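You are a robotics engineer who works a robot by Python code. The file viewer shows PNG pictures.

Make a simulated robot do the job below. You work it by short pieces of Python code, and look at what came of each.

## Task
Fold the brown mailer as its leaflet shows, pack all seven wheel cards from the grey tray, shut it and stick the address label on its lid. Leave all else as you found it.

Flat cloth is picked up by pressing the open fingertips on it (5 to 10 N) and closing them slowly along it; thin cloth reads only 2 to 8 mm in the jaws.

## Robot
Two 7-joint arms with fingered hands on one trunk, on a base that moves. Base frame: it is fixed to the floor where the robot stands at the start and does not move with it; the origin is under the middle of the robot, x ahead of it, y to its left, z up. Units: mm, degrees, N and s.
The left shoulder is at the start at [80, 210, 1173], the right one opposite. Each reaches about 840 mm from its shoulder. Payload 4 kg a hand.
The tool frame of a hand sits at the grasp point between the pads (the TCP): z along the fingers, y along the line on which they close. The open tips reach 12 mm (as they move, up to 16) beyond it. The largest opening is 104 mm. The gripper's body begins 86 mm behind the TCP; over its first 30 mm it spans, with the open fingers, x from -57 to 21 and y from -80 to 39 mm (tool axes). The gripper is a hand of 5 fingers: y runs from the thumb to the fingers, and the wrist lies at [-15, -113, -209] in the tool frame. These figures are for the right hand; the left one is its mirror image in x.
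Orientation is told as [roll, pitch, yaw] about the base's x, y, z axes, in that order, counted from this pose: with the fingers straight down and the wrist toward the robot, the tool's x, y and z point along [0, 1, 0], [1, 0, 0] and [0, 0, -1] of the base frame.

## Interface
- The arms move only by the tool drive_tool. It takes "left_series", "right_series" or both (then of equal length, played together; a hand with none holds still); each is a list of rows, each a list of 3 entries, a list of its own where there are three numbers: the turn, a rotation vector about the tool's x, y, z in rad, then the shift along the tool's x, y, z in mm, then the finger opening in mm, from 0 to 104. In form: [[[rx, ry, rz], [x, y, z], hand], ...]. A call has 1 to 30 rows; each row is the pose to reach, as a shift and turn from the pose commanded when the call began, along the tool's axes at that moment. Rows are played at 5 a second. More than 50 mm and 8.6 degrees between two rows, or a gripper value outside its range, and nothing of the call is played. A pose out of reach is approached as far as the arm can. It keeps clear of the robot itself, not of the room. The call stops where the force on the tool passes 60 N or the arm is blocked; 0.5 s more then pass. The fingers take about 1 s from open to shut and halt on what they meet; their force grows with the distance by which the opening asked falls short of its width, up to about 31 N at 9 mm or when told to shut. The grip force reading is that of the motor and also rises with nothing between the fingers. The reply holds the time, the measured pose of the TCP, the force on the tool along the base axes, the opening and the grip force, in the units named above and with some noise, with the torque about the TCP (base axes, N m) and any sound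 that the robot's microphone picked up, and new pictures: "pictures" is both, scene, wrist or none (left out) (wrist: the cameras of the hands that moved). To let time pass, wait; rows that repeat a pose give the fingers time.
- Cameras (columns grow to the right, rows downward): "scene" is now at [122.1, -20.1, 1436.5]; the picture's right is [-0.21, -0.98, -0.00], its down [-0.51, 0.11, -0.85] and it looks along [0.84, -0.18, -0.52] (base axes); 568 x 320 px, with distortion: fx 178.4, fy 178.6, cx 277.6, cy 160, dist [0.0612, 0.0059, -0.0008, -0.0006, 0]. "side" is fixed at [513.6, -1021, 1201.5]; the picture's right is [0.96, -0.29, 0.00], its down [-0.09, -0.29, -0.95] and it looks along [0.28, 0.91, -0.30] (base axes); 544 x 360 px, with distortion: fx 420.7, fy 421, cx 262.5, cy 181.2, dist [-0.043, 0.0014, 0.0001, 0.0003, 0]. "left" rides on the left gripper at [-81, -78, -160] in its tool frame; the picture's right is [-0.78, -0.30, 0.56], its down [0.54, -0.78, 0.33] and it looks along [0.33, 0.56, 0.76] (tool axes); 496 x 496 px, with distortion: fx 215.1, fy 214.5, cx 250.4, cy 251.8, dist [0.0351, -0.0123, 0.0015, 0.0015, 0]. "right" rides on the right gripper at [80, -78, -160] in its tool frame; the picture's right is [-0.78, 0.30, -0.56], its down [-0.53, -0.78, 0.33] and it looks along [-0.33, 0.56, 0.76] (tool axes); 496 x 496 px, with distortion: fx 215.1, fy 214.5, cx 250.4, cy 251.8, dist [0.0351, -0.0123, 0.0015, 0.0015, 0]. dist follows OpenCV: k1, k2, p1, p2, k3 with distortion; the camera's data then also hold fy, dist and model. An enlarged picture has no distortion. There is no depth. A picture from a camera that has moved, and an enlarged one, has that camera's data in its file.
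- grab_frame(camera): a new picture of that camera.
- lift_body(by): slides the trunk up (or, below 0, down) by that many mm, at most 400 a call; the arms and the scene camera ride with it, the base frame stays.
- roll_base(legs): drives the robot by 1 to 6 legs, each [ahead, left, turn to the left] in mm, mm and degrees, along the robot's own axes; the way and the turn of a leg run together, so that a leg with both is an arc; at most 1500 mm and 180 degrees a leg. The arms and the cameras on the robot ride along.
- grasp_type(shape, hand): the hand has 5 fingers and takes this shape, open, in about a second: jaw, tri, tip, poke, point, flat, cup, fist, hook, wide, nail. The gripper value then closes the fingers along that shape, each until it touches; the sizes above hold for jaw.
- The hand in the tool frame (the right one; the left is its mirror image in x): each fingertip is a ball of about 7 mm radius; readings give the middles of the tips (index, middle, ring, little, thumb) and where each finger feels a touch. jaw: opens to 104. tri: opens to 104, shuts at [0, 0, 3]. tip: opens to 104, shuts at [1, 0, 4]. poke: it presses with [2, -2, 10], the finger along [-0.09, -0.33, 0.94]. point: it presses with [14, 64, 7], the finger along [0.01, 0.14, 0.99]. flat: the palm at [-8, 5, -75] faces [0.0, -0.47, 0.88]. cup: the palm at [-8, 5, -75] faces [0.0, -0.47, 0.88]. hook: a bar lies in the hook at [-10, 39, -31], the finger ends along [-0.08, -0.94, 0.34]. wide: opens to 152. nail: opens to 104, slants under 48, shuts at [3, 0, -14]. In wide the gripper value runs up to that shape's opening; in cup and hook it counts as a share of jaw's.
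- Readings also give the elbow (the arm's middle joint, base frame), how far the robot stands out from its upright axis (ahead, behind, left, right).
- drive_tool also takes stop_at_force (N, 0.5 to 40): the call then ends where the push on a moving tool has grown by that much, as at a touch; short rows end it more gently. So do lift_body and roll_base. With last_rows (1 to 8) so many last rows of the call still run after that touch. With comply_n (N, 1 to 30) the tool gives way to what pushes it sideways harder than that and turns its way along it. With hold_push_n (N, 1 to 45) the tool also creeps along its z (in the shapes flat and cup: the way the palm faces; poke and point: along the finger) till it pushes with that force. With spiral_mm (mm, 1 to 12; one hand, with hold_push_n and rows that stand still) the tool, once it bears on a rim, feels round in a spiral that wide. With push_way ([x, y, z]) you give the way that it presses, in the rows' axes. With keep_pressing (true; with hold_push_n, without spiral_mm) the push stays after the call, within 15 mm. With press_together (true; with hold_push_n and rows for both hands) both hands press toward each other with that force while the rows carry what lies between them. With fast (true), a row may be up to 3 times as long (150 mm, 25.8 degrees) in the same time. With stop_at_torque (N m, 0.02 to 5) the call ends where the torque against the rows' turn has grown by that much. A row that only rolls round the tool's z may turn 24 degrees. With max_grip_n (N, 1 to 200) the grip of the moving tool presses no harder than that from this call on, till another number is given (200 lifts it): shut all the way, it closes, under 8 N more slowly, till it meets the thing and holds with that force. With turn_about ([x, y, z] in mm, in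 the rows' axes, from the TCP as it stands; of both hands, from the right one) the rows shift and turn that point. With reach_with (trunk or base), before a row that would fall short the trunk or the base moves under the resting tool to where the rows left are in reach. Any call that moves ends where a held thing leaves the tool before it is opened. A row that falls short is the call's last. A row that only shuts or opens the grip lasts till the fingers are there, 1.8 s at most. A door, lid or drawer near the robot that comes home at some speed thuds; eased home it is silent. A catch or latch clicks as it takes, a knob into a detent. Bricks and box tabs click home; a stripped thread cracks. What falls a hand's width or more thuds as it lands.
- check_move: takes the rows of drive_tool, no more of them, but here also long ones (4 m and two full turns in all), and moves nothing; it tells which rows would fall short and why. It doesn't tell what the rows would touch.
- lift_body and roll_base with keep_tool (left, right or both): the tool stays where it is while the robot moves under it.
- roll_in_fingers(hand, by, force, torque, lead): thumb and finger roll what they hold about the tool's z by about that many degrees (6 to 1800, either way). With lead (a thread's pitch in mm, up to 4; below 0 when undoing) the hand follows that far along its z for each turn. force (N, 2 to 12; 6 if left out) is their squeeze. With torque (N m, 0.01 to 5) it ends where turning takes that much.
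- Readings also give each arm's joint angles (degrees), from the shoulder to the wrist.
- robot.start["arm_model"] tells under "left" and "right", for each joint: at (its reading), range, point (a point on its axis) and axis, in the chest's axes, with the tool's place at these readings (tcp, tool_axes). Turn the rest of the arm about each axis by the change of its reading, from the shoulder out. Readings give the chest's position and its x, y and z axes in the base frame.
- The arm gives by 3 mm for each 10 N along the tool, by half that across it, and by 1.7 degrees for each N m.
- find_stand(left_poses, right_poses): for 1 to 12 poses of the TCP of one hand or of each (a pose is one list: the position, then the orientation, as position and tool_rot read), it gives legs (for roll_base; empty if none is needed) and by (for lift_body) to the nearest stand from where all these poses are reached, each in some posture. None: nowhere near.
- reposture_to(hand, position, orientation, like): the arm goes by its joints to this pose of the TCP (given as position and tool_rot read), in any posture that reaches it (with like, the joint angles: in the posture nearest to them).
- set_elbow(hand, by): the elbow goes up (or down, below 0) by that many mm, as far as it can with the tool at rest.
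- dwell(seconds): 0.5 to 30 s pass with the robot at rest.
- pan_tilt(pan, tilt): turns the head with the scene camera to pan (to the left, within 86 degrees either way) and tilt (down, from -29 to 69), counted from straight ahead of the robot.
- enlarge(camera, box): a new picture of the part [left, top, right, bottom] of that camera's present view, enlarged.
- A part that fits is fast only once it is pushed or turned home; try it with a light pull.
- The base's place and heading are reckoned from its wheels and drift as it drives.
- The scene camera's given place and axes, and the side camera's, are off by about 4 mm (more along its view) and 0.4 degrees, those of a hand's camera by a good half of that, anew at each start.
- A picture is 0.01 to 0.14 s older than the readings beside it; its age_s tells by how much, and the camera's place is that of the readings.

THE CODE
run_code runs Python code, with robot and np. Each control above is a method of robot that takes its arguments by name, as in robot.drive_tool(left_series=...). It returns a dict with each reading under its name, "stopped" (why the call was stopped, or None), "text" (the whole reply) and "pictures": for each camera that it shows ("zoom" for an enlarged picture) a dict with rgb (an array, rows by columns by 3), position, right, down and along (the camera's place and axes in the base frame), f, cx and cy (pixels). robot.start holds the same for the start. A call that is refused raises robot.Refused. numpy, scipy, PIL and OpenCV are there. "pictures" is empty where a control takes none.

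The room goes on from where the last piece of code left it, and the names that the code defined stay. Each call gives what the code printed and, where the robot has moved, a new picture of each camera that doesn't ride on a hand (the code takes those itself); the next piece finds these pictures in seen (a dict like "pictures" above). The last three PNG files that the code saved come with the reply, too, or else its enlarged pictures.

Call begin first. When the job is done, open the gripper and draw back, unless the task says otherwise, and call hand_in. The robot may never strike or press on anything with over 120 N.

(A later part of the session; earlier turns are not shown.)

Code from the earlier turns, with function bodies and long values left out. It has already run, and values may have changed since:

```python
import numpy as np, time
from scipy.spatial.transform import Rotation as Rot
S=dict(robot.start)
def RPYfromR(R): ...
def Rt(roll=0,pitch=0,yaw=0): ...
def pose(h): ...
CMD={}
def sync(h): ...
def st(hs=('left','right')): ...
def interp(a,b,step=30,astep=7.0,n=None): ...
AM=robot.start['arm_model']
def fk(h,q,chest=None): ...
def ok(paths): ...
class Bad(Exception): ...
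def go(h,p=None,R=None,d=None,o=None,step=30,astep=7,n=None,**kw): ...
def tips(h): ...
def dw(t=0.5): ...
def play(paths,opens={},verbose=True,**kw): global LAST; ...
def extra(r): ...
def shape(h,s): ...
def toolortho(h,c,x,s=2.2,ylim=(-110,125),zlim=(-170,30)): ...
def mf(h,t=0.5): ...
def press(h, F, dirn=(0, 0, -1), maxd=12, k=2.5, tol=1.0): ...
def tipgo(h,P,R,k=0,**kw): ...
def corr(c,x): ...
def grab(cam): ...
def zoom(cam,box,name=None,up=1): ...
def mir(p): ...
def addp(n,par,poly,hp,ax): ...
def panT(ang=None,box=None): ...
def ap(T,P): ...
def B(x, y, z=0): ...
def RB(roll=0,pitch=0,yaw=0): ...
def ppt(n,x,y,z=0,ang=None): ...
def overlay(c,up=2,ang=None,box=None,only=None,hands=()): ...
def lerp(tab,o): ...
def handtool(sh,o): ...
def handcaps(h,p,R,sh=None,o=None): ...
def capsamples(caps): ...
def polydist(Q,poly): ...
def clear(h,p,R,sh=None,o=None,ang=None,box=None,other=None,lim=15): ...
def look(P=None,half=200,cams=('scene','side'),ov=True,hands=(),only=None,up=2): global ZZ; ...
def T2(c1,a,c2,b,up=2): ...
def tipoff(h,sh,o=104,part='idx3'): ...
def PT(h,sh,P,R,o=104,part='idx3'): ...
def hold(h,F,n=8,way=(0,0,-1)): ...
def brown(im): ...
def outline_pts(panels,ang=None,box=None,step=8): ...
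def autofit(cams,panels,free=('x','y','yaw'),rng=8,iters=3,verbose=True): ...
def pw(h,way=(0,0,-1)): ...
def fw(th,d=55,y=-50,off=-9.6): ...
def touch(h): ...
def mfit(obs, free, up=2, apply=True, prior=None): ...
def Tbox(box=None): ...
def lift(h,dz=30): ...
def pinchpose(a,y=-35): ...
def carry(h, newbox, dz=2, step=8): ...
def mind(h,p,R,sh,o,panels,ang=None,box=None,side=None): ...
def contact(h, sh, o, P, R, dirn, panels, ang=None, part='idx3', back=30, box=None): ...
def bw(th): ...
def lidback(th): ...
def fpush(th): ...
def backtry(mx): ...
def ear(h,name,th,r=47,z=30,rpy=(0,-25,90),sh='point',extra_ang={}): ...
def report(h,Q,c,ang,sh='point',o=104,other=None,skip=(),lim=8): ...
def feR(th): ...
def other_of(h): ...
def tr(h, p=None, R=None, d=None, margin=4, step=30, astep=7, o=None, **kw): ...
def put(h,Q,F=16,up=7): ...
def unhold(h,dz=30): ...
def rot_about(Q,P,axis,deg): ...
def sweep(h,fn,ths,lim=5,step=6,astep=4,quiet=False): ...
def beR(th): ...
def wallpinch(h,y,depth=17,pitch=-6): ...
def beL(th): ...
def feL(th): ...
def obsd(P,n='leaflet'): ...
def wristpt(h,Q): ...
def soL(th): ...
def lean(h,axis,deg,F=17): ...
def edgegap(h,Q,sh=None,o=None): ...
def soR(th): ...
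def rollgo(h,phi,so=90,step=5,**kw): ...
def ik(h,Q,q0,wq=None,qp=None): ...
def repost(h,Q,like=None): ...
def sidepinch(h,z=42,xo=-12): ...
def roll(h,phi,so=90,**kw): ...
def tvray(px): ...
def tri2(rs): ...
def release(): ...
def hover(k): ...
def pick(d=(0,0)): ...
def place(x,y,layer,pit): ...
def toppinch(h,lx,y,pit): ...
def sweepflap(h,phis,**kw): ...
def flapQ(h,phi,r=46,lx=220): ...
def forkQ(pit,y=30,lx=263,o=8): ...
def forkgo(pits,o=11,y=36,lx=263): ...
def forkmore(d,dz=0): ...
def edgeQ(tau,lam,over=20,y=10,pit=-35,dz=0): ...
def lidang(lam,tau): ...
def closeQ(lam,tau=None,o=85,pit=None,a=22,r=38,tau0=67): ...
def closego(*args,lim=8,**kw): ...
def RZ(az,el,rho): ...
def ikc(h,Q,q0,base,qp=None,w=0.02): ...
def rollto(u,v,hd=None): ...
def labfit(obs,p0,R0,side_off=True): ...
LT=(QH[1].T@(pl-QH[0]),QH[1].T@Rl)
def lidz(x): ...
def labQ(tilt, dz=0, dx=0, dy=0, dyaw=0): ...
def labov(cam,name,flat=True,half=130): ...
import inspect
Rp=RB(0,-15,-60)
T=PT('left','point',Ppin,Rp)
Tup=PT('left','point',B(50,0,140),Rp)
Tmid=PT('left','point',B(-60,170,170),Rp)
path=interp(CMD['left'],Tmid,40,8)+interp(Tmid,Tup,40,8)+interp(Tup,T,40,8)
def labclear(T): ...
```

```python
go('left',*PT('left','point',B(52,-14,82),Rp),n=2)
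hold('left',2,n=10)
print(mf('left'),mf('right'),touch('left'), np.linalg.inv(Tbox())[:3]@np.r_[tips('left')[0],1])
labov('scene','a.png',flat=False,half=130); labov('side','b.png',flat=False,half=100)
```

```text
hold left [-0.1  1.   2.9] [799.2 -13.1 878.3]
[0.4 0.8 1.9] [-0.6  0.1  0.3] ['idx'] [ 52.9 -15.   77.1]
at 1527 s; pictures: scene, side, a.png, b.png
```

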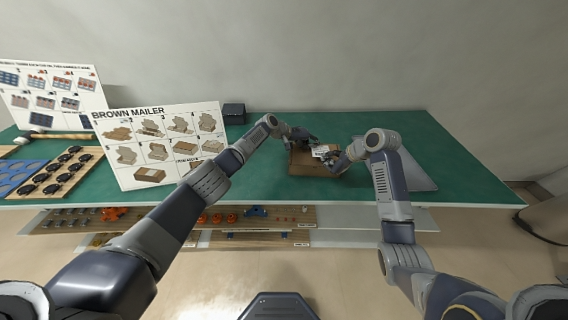

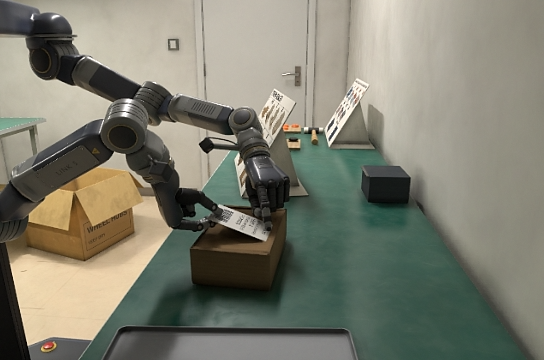

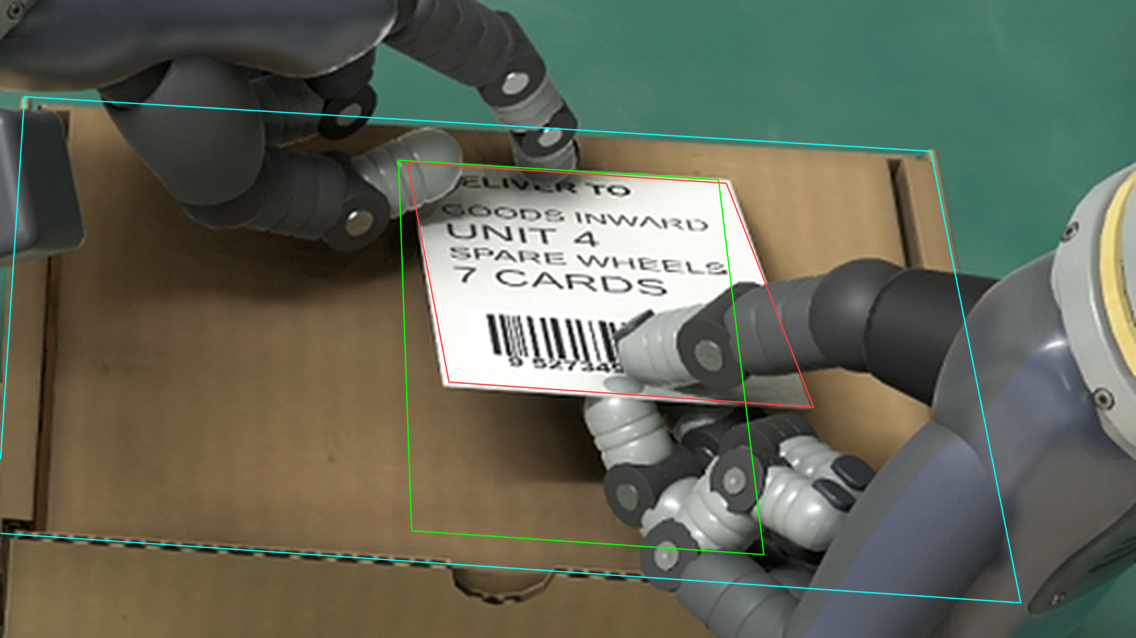

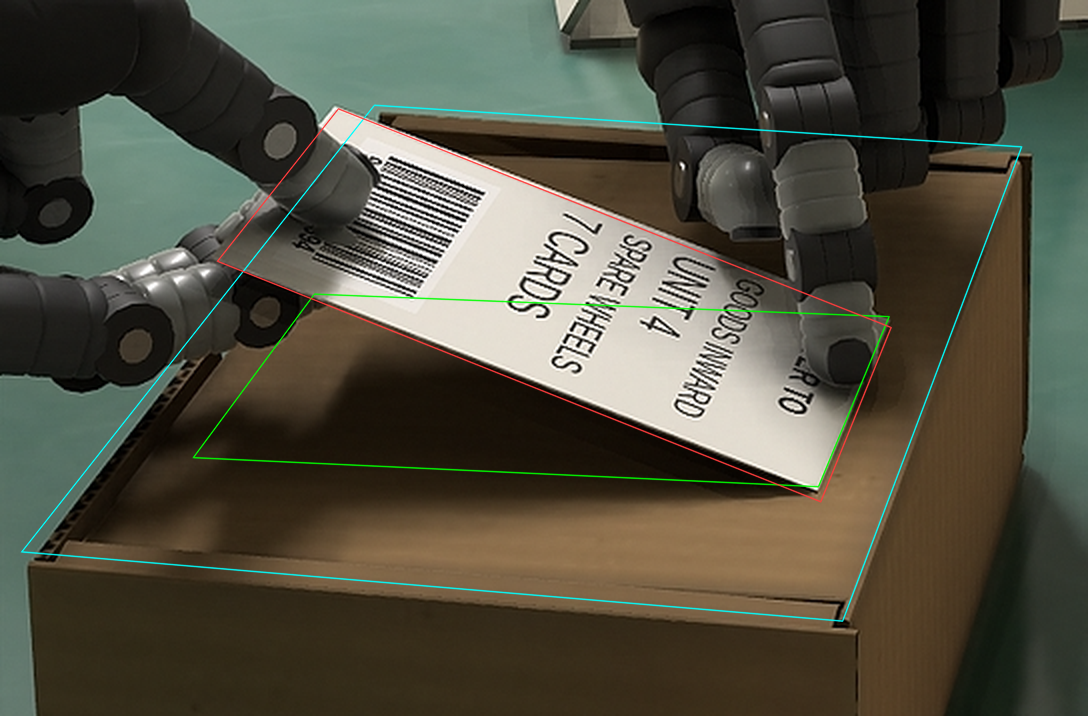

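```python
p0,R0=CMD['right']
path=[(p0,R0),(p0+np.array([0,0,1.]),R0),(p0+np.array([0,0,2.]),R0),(p0+np.array([0,0,2.]),R0),(p0+np.array([0,0,2.]),R0)]
r=play({'right':path},{'right':14})
print(r['stopped']); st(); print(touch('right'),touch('left'),mf('right'),mf('left'))
print(clear('right',*pose('right'),o=14)[:6])
labov('scene','a.png',flat=True,half=130); labov('side','b.png',flat=True,half=100)
```

```text
None
L p [786.6  47.6 860.3] rpy [  0.1 -15.3 -64.2] F [ 1.1 -0.1  2.8] w 0.4 gf 0.0 point q [-10  70 -50  17  92 -47 -63] elb [ 457.  328. 1066.]
R p [702.6 -22.7 905.7] rpy [ -23.1   66.7 -165.5] F [ 0.6 -0.3  0.1] w 16.9 gf 0.1 tri q [ 27  37 -25  85  40 -95 156] elb [ 328. -139.  930.]
[] ['idx'] [-0.1  0.4 -0. ] [ 0.2 -0.4  1.9]
[]
at 1530 s; pictures: scene, side, a.png, b.png
```

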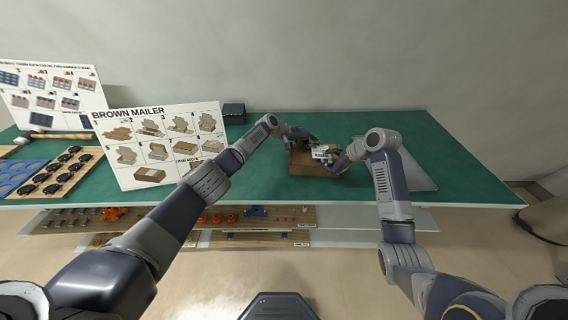

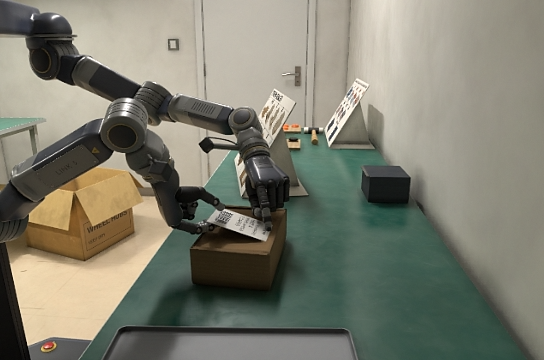

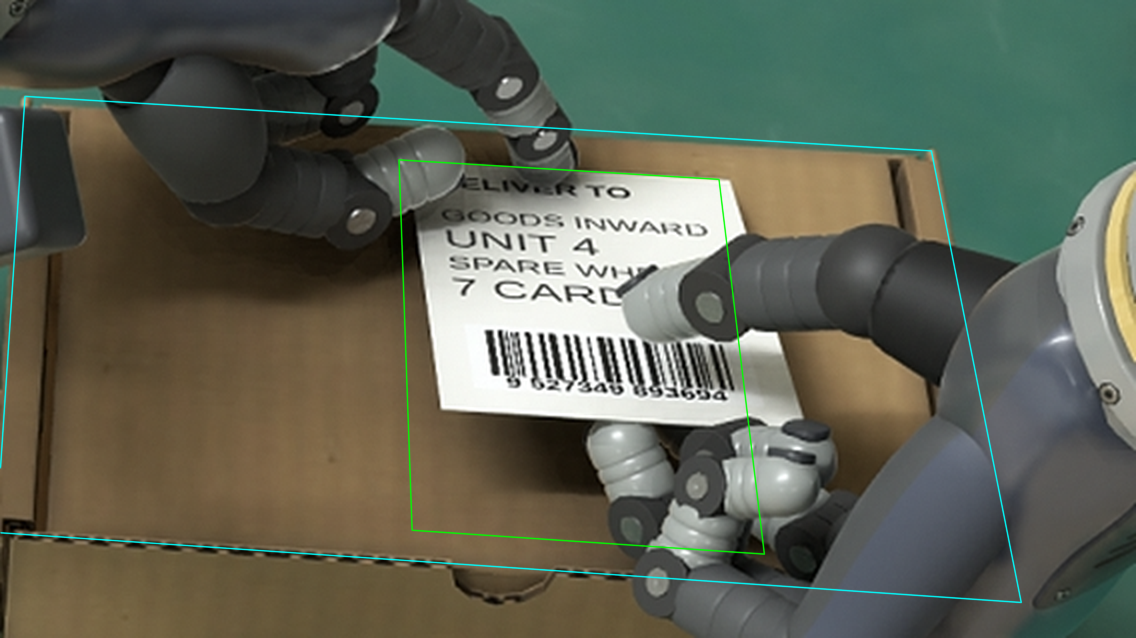

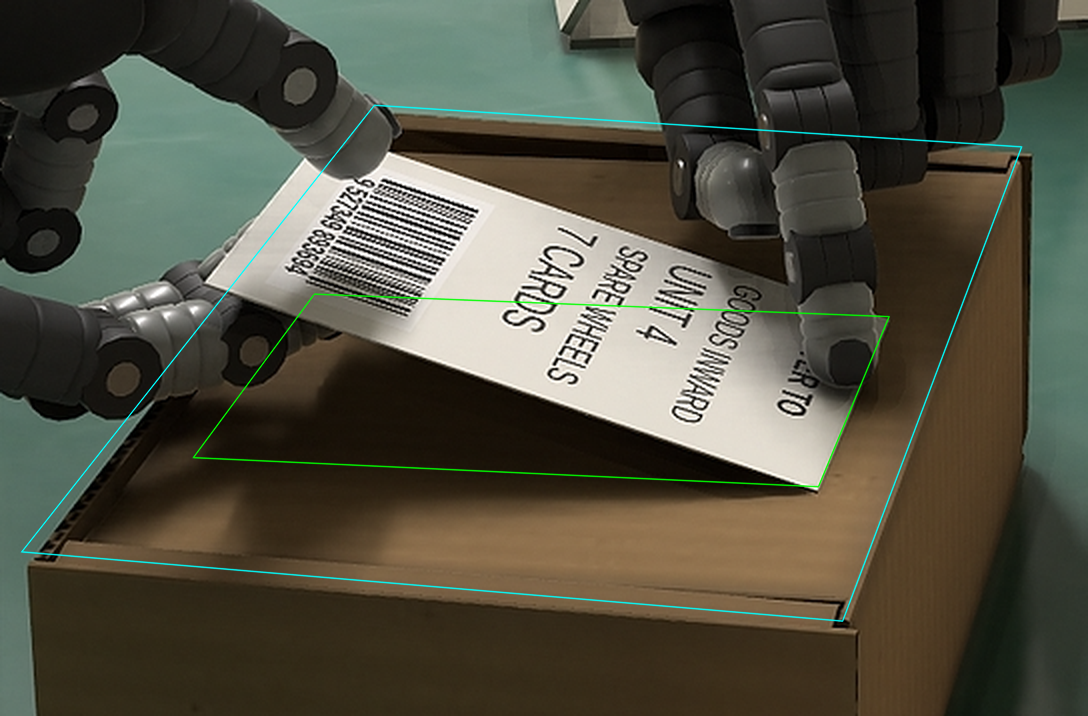

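```python
exb=B(1,0,0)-B(0,0,0)
p0,R0=CMD['right']
r=go('right',p0-exb*10,R0,n=8)
print(mf('right'),mf('left'),touch('right'))
labov('scene','a.png',flat=True,half=130)
r=go('right',p0-exb*40+np.array([0,0,2]),R0,n=14)
print(r['text'][-300:])
print(mf('right'),mf('left'),touch('right'))
labov('scene','c.png',flat=True,half=130); labov('side','b.png',flat=True,half=100)
```

```text
! right off target by [ 0.4 -6.3 -1.7]
[ 0.  -0.4 -0.2] [0.5 0.4 2.6] []
  ! right off target by [ 13.5 -33.7   0.1]
runk travel left (down, up): [-554.0, 286.0]
robot x, y, heading: [146.6, 96.1, -21.9]
stands out: [740.0, 270.0, 284.0, 389.0]
chest position: [153.7, 98.6, 1177.8]
chest axes: [[0.9269, -0.3752, -0.0031], [0.3752, 0.9269, 0.0008], [0.0026, -0.0019, 1.0]]
head pan, tilt: [0.1, 48.1]
stops so far: 1
[-0.1  0.1 -0.3] [-0.9  0.3  2.5] []
at 1537 s; pictures: scene, side, a.png, c.png, b.png
```

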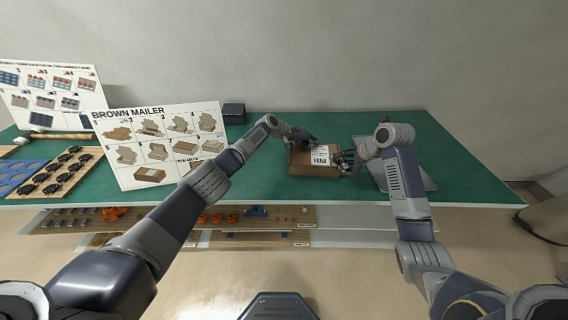

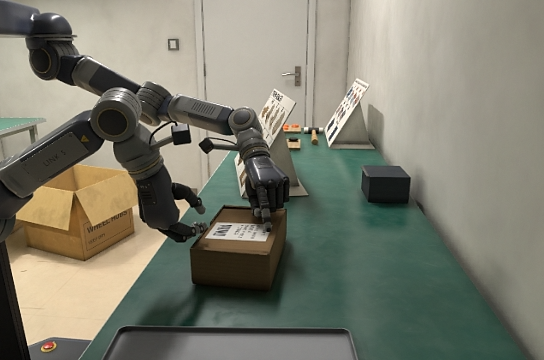

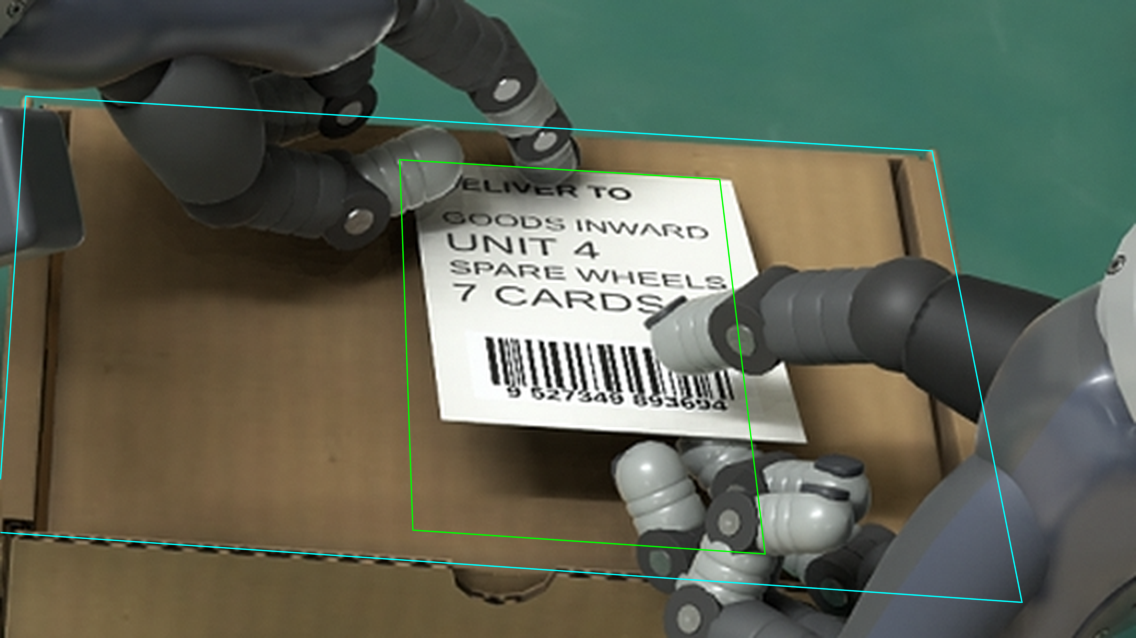

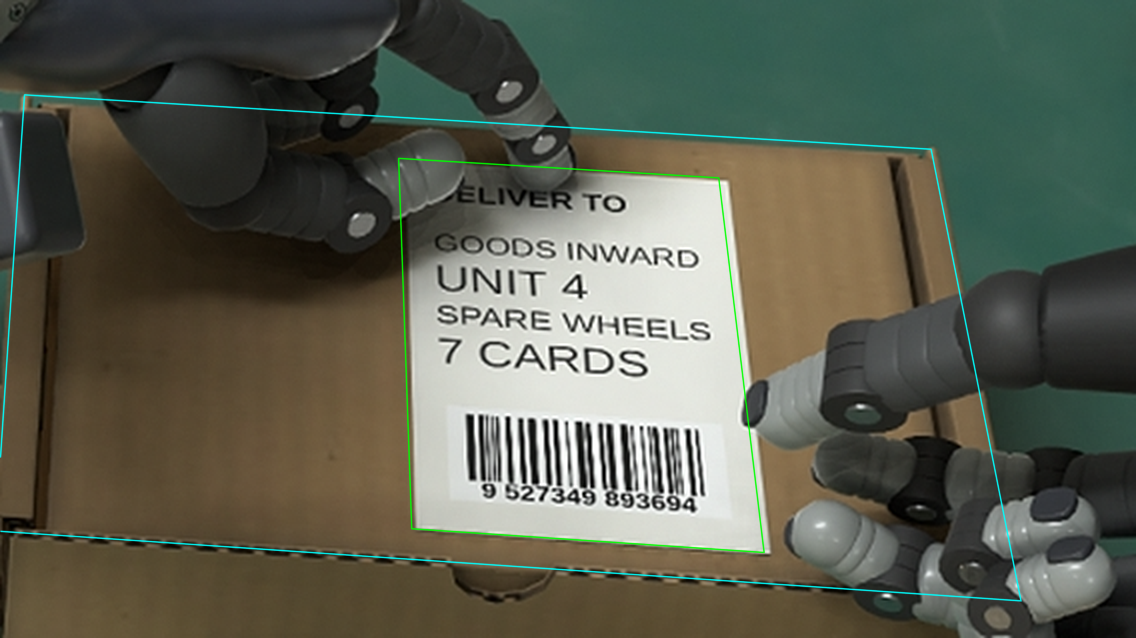

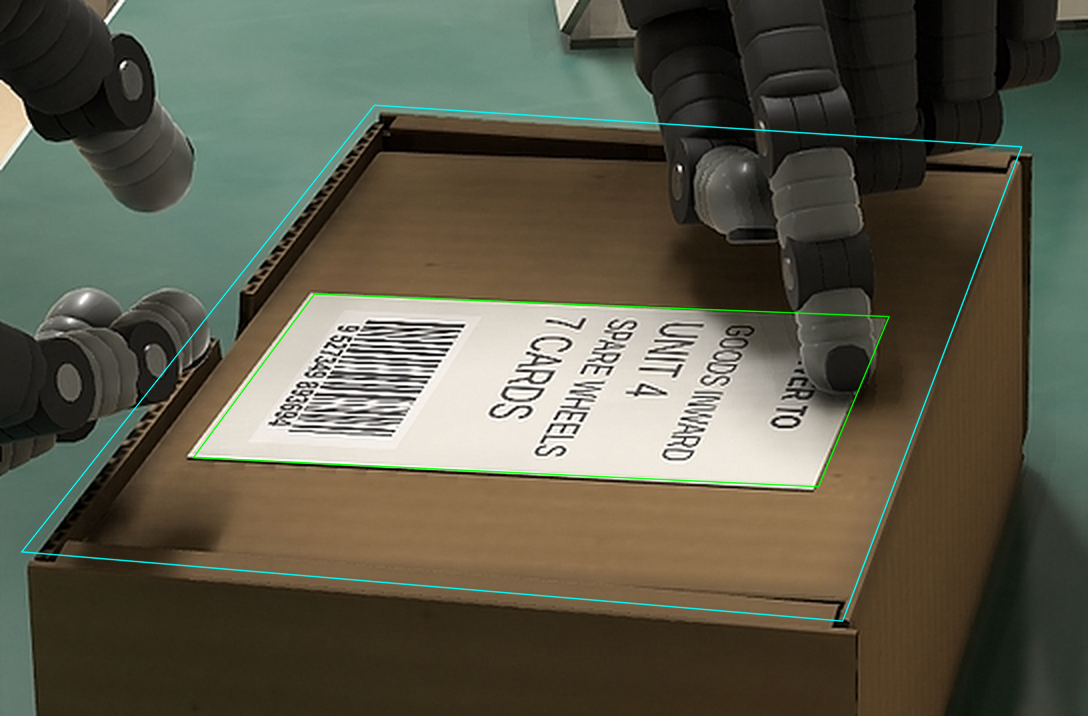

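```python
print(r['text'][:1500])
st(); print(CMD['right'][0],pose('right')[0])
print(clear('right',*pose('right'),o=14,lim=40)[:6])
```

```text
time: 1536.3
left_position: [742.4, -261.1, 859.9]
left_tool_rot: [0.3, -15.1, -87.1]
left_contact_force: [0.2, -0.4, 0.6]
left_still pressing with: 2
left_wrist_torque: [-0.11, 0.0, -0.01]
left_gripper_width: 96.0
left_finger_force: 0.1
left_shape: point
left_fingertips: [[-14.1, 62.1, 0.7], [9.0, -7.1, -56.7], [25.2, -9.2, -61.8], [37.1, -8.6, -67.0], [-18.4, 30.6, -27.1]]
left_touch: [[-13.8, 59.6, 5.2], -, -, -, -]
left_joint angles: [-10.6, 70.3, -49.9, 16.6, 92.0, -47.3, -63.1]
left_elbow: [545.2, 126.4, 1068.1]
right_position: [603.7, -309.9, 908.6]
right_tool_rot: [20.0, 56.6, -118.0]
right_contact_force: [-0.2, 0.0, 0.0]
right_wrist_torque: [0.0, -0.01, -0.04]
right_gripper_width: 16.9
right_finger_force: 0.0
right_shape: tri
right_fingertips: [[8.7, 14.4, 3.8], [-9.5, 14.4, 3.4], [-25.2, -7.2, -54.9], [-36.2, -8.0, -61.9], [0.2, -15.1, 1.9]]
right_joint angles: [35.3, 41.8, -34.2, 86.2, 39.6, -100.1, 120.6]
right_elbow: [236.4, -286.5, 943.9]
right joints allow a turn about the tool's z of: [80.0, -250.0]
trunk travel left (down, up): [-554.0, 286.0]
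robot x, y, heading: [146.6, 96.1, -21.9]
stands out: [740.0, 270.0, 284.0, 389.0]
chest position: [153.7, 98.6, 1177.8]
chest axes: [[0.9269, -0.3752, -0.0031], [0.3752, 0.9269, 0.0008], [0.0026, -0.0019, 1.0]]
head pan, tilt: [0.1, 48.1]
stops so far: 1
L p [785.3  46.7 859.9] rpy [  0.2 -15.2 -64.3] F [-0.6  0.4  2. ] w 95.8 gf 0.1 point q [-11  70 -50  17  92 -47 -63] elb [ 453.  331. 1066.]
R p [676.8 -51.8 908.5] rpy [ 19.9  56.6 -95.1] F [-0.1 -0.3  0.1] w 16.9 gf 0.1 tri q [  35   42  -34   86   40 -100  121] elb [ 333. -177.  946.]
[666.5 -26.5 908.6] [676.8 -51.8 908.5]
[(27.9, 'front', 'idx3'), (28.9, 'front', 'th3'), (29.7, 'lid', 'idx3'), (32.1, 'tuck', 'idx3'), (32.3, 'lid', 'th3'), (33.5, 'tuck', 'th3')]
at 1537 s; pictures: none, as the robot has not moved
```

```python
print([j['range'] for j in robot.start['arm_model']['right']['joints']] if 'joints' in robot.start['arm_model']['right'] else robot.start['arm_model']['right'].keys())
print(pose('right')[1], wristpt('right',pose('right')))
sync('right')
```

```text
dict_keys(['at', 'range', 'point', 'axis', 'slides', 'tcp', 'tool_axes'])
[[-0.6  0.7  0.3]
 [ 0.7  0.7 -0.3]
 [-0.5  0.  -0.9]] [ 532.2  -68.5 1096.9]
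at 1537 s; pictures: none, as the robot has not moved
```

```python
import types
mine={'T','Rp','Ppin','Tup','Tmid','a','b','m','c','d','x','q','z','f','r','path','exb','p0','R0','dz'}
def gl(code):
    import dis
    s={i.argval for i in dis.get_instructions(code) if i.opname in('LOAD_GLOBAL','LOAD_NAME')}
    for k in code.co_consts:
        if isinstance(k,types.CodeType): s|=gl(k)
    return s
for n,fn in list(globals().items()):
    if isinstance(fn,types.FunctionType) and fn.__globals__ is globals():
        u=gl(fn.__code__)&mine
        if u: print(n,u)
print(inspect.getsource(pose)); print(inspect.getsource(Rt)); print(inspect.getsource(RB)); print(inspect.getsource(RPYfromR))
```

```text
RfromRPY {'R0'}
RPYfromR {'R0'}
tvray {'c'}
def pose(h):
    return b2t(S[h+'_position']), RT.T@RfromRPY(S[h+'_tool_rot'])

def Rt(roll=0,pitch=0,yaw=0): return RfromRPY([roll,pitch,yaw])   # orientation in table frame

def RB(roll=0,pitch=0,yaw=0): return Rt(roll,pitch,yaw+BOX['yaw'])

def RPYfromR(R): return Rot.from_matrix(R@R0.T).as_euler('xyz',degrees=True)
at 1537 s; pictures: none, as the robot has not moved
```

```python
R0=np.array([[0,1,0],[1,0,0],[0,0,-1.]])
for hh in ('left','right'):
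    pk,Rk,_,_=fk(hh,S[hh+'_joint angles']); pp_,RR_=pose(hh)
    print(hh,pk-pp_,np.degrees(Rot.from_matrix(Rk.T@RR_).magnitude()))
print('left CMD err',CMD['left'][0]-pose('left')[0],np.degrees(Rot.from_matrix(CMD['left'][1].T@pose('left')[1]).magnitude()))
sync('right')
print(clear('right',*pose('right'),o=14,lim=40)[:6])
print(AM['right']['range'], wristpt('right',pose('right')))
print(CMD['right'][1])
```

```text
left [-2.   0.   1.5] 0.1620517190576707
right [-2.1  1.6 -0.5] 0.10599463713083385
left CMD err [-0.3  0.4  0.7] 0.1214751582143741
[(9.7, 'front', 'mid2'), (10.7, 'front', 'mid3'), (13.6, 'soR', 'mid1'), (13.7, 'lid', 'mid2'), (14.2, 'soR', 'mid2'), (14.4, 'front', 'mid1')]
[[-107.0, 107.0], [-66.0, 124.0], [-147.0, 147.0], [2.0, 147.0], [-164.0, 164.0], [-115.0, 115.0], [-172.0, 172.0]] [ 583.2 -141.4 1108.2]
[[ 0.9 -0.   0.4]
 [-0.4 -0.5  0.8]
 [ 0.2 -0.8 -0.5]]
at 1537 s; pictures: none, as the robot has not moved
```

```python
qq=np.array(S['right_joint angles'])
Qa=(CMD['right'][0]+np.array([0,-5,35.]),CMD['right'][1])
Qb=(np.array([650,-150,985.]),RZ(55,-25,130))
for Q_ in (Qa,Qb):
    qq,e_=ik('right',Q_,qq); print(qq.round(),round(e_,1))
print(np.degrees(Rot.from_matrix(Qa[1].T@Qb[1]).magnitude()))
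tr('right',*Qa,step=12)
st(['right'])
tr('right',*Qb,step=25)
st()
```

```text
[  35.   47.  -32.   86.   42. -105.  122.] 0.0
[ 54.  34. -29. 103.  42. -88.  85.] 0.0
35.285349586770465
R p [676.5 -56.6 944.5] rpy [ 19.9  56.6 -95.2] F [-0.6  0.5  0.1] w 16.9 gf 0.0 tri q [  35   46  -33   87   43 -105  123] elb [ 346. -183.  960.]
L p [785.8  46.3 859.7] rpy [  0.2 -15.1 -64.2] F [0.3 0.4 1.9] w 95.8 gf 0.1 point q [-10  70 -50  17  92 -47 -63] elb [ 454.  329. 1064.]
R p [ 651.9 -148.6  984.6] rpy [ 59.   35.4 -54. ] F [-0.1 -0.6 -0.3] w 16.9 gf 0.0 tri q [ 56  34 -32 103  43 -87  86] elb [ 262. -189.  921.]
at 1541 s; pictures: scene, side
```

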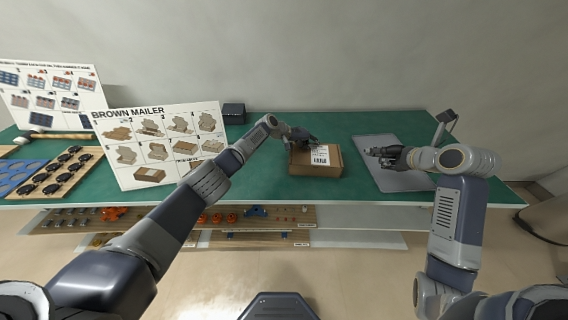

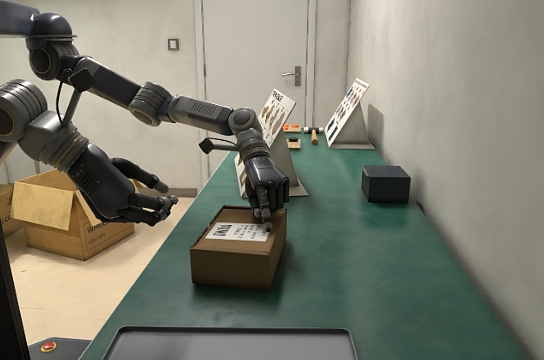

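```python
def tipb(h): return (np.linalg.inv(Tbox())[:3]@np.r_[tips(h)[0],1])
hold('left',8,n=10); print(tipb('left'))
unhold('left',15)
labov('scene','a.png',flat=True,half=130)
go('left',*PT('left','point',B(0,-19.6,92),Rp),step=15)
go('left',*PT('left','point',B(0,-19.6,77),Rp),step=5)
for F_ in (2,5,8):
    hold('left',F_,n=9); print(tipb('left'),touch('left'))
labov('side','b.png',flat=True,half=100)
```

```text
hold left [-0.1  2.  10.4] [799.5 -15.  875.5]
[ 53.2 -15.4  73.7]
  hold left [0.1 0.3 4.6] [800.1 -14.8 875.1]
  hold left [0.4 0.9 2.7] [749.2 -16.3 874.1]
[  3.1 -20.4  72.4] ['idx']
  hold left [ 0.3 -0.3  4.4] [748.2 -14.5 873.6]
[  2.  -18.7  71.9] ['idx']
  hold left [0.5 0.4 7.1] [748.5 -15.2 873.3]
[  2.4 -19.4  71.6] ['idx']
at 1556 s; pictures: scene, side, a.png, b.png
```

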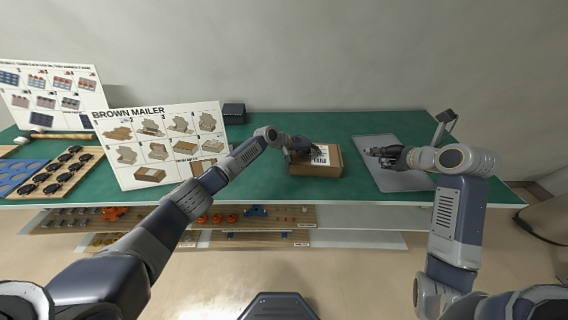

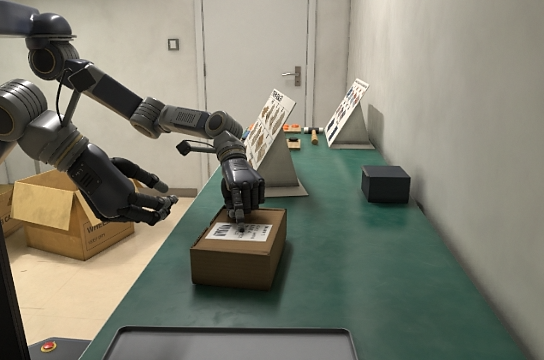

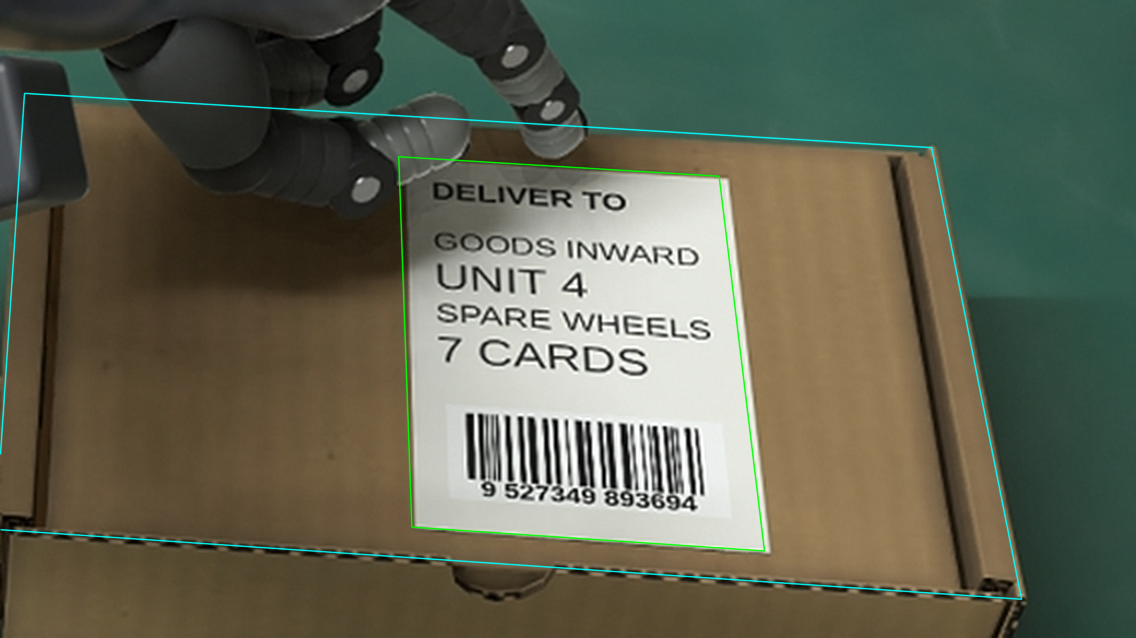

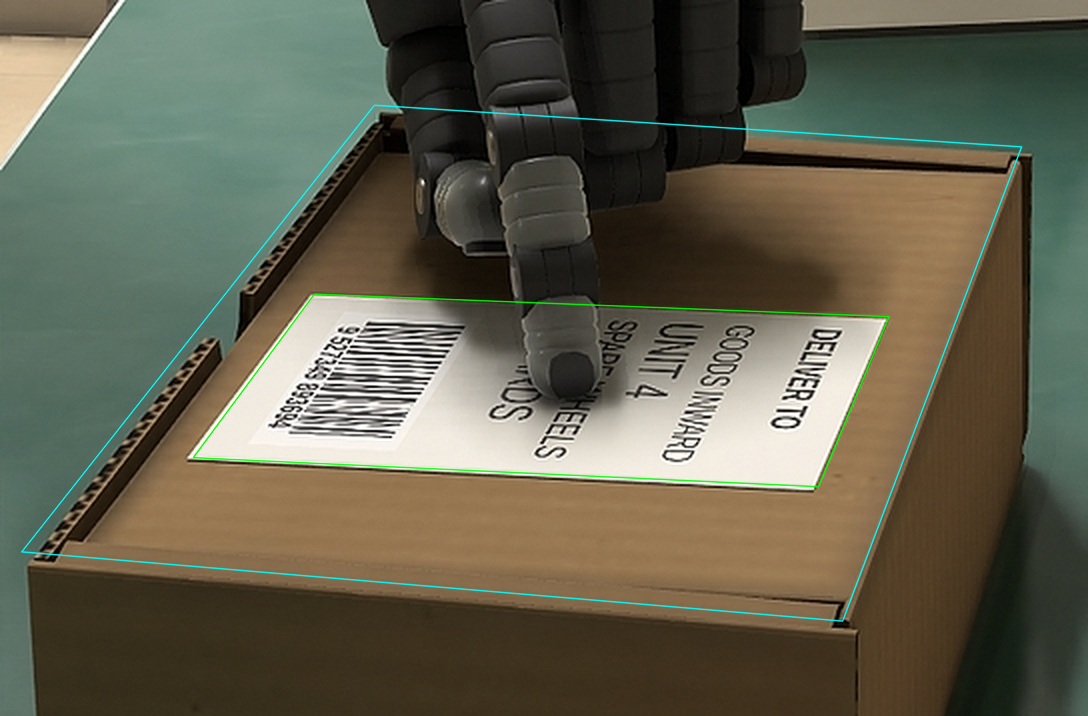

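```python
hold('left',10,n=12); print(tipb('left')); dw(1.5)
unhold('left',18)
pts_=[(-45,8),(-45,-19.6),(-45,-47),(0,-47),(45,-47),(45,8),(0,8)]
for pit in (-5,-15,-25,-35):
    Rq=RB(0,pit,-60); out=[]
    for (x_,y_) in pts_:
        Q_=PT('left','point',B(x_,y_,lidz(x_)+3.5),Rq)
        cc=[k for k in clear('left',*Q_,lim=25) if not k[2].startswith('idx')]
        qq,e_=ik('left',Q_,np.array(S['left_joint angles']))
        out.append((cc[0] if cc else None,round(e_,1),round(qq[3])))
    print(pit,out)
```

```text
hold left [-0.   0.1 10.5] [748.2 -16.8 873.3]
[  2.2 -21.   71.5]
  hold left [ 2.1 -1.5  4.5] [748.4 -15.4 874.6]
-5 [((14.8, 'front', 'th2'), np.float64(0.0), 57), ((14.8, 'front', 'th2'), np.float64(0.0), 55), ((14.8, 'front', 'th2'), np.float64(0.0), 51), ((17.9, 'lid', 'th2'), np.float64(0.0), 33), ((17.9, 'lid', 'th2'), np.float64(4.4), 2), ((17.9, 'lid', 'th2'), np.float64(0.0), 12), ((17.9, 'lid', 'th2'), np.float64(0.0), 40)]
-15 [((4.7, 'front', 'th2'), np.float64(0.0), 61), ((4.7, 'front', 'th2'), np.float64(0.0), 59), ((4.7, 'front', 'th2'), np.float64(0.0), 56), ((7.4, 'lid', 'th2'), np.float64(0.0), 40), ((7.4, 'lid', 'th2'), np.float64(0.0), 12), ((7.4, 'lid', 'th2'), np.float64(0.0), 22), ((7.4, 'lid', 'th2'), np.float64(0.0), 45)]
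-25 [((-4.1, 'front', 'th2'), np.float64(0.0), 61), ((-4.1, 'front', 'th2'), np.float64(0.0), 59), ((-4.1, 'front', 'th2'), np.float64(0.0), 57), ((-3.5, 'lid', 'th2'), np.float64(0.0), 41), ((-3.5, 'lid', 'th2'), np.float64(0.0), 16), ((-3.5, 'lid', 'th2'), np.float64(0.0), 24), ((-3.5, 'lid', 'th2'), np.float64(0.0), 46)]
-35 [((-8.0, 'lid', 'mid2'), np.float64(0.0), 58), ((-8.0, 'lid', 'mid2'), np.float64(0.0), 56), ((-8.0, 'lid', 'mid2'), np.float64(0.0), 54), ((-10.1, 'lid', 'th1'), np.float64(0.0), 38), ((-10.1, 'lid', 'th1'), np.float64(0.0), 10), ((-14.3, 'spL', 'th1'), np.float64(0.0), 19), ((-15.0, 'spL', 'th1'), np.float64(0.0), 42)]
at 1563 s; pictures: scene, side
```

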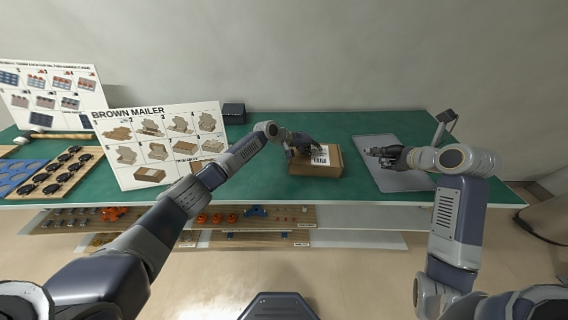

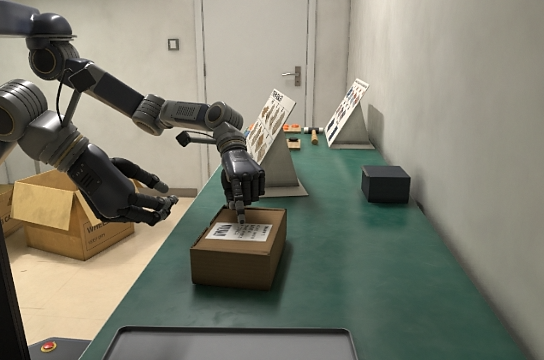

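```python
def dab(x_,y_,pit=-6,F_=7):
    Rq=RB(0,pit,-60)
    tr('left',*PT('left','point',B(x_,y_,lidz(x_)+20),Rq),step=15)
    go('left',*PT('left','point',B(x_,y_,lidz(x_)+7.5),Rq),step=5)
    hold('left',3,n=7); hold('left',F_,n=10); print('   ->',tipb('left'),touch('left'))
    unhold('left',16)
for (x_,y_) in [(0,8),(-45,8),(-45,-19.6),(-45,-47)]:
    dab(x_,y_)
labov('scene','a.png',flat=True,half=130); labov('side','b.png',flat=True,half=100)
```

```text
hold left [-0.1  0.4  3.2] [748.5  10.4 874.8]
  hold left [ 0.8 -0.1  6.7] [749.9  10.8 874.5]
   -> [ 1.8  6.7 72.8] ['idx']
  hold left [ 0.2 -0.3  4.9] [749.3  10.4 872.5]
  hold left [0.3 0.4 3.5] [703.6  16.3 871.6]
  hold left [ 0.7 -0.   5.9] [704.5  14.2 872.2]
   -> [-43.7   6.6  70.4] ['idx']
  hold left [ 1.4 -1.3  2.9] [703.4  15.4 872.2]
  hold left [-0.5  0.2  2.9] [701.  -11.6 872.1]
  hold left [-1.7  0.9  7. ] [701.6 -13.5 873.4]
   -> [-44.5 -21.2  71.6] ['idx']
  hold left [ 0.7 -1.6  2.1] [699.9 -13.6 873.5]
  hold left [-0.4  0.5  2.7] [700.7 -37.3 873.4]
  hold left [-1.5  0.9  6.2] [698.9 -38.  872. ]
   -> [-45.3 -45.9  70.3] ['idx']
  hold left [0.2 0.8 3.6] [699.2 -36.7 872.1]
at 1597 s; pictures: scene, side, a.png, b.png
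```

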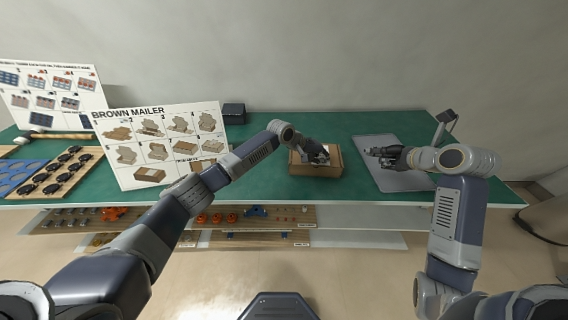

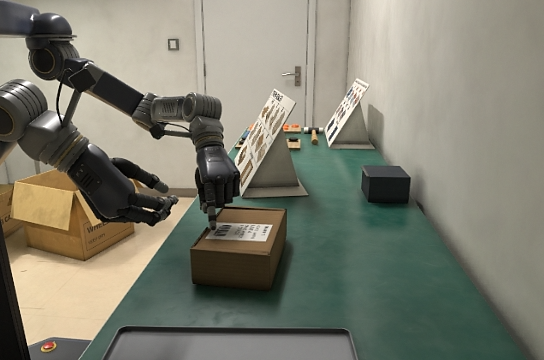

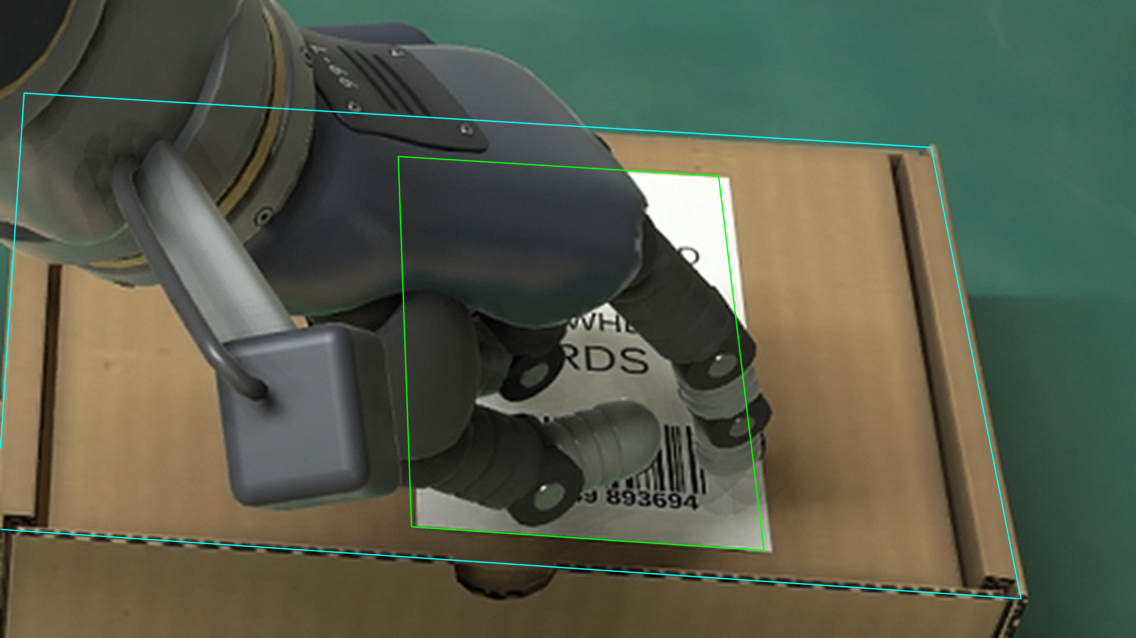

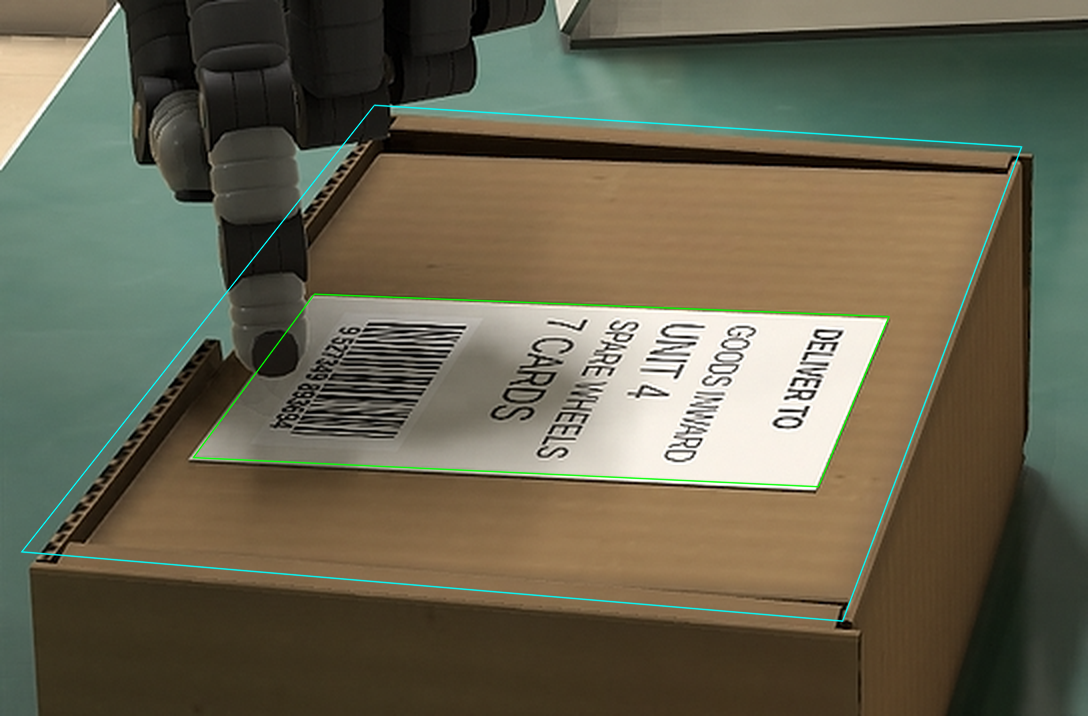

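```python
dab(0,-47,pit=-8)
dab(43,-45,pit=-14)
dab(45,8,pit=-12)
tr('left',*PT('left','point',B(0,40,125),RB(0,-10,-60)),step=20)
labov('scene','a.png',flat=True,half=130); labov('side','b.png',flat=True,half=100)
print(S['chest position'])
```

```text
hold left [0.3 1.2 2.9] [746.7 -41.9 875.1]
  hold left [-0.7  0.9  7.2] [746.2 -42.1 874.1]
   -> [  2.1 -46.4  72.3] ['idx']
  hold left [-0.2 -0.1  3.9] [747.3 -41.7 874.2]
  hold left [0.5 0.1 3.1] [786.4 -44.1 875.5]
  hold left [-1.4  1.8  7.2] [785.9 -43.6 874.1]
   -> [ 41.8 -45.   72.3] ['idx']
  hold left [ 0.5 -0.6  3. ] [784.7 -44.9 875.6]
  hold left [ 1.  -0.2  2.5] [793.2   8.1 875.8]
  hold left [0.4 0.7 7.4] [795.1   9.5 873.8]
   -> [47.   8.7 72. ] ['idx']
  hold left [ 0.  -0.3  3.8] [793.8   8.7 875.5]
[153.7, 98.4, 1179.8]
at 1627 s; pictures: scene, side, a.png, b.png
```

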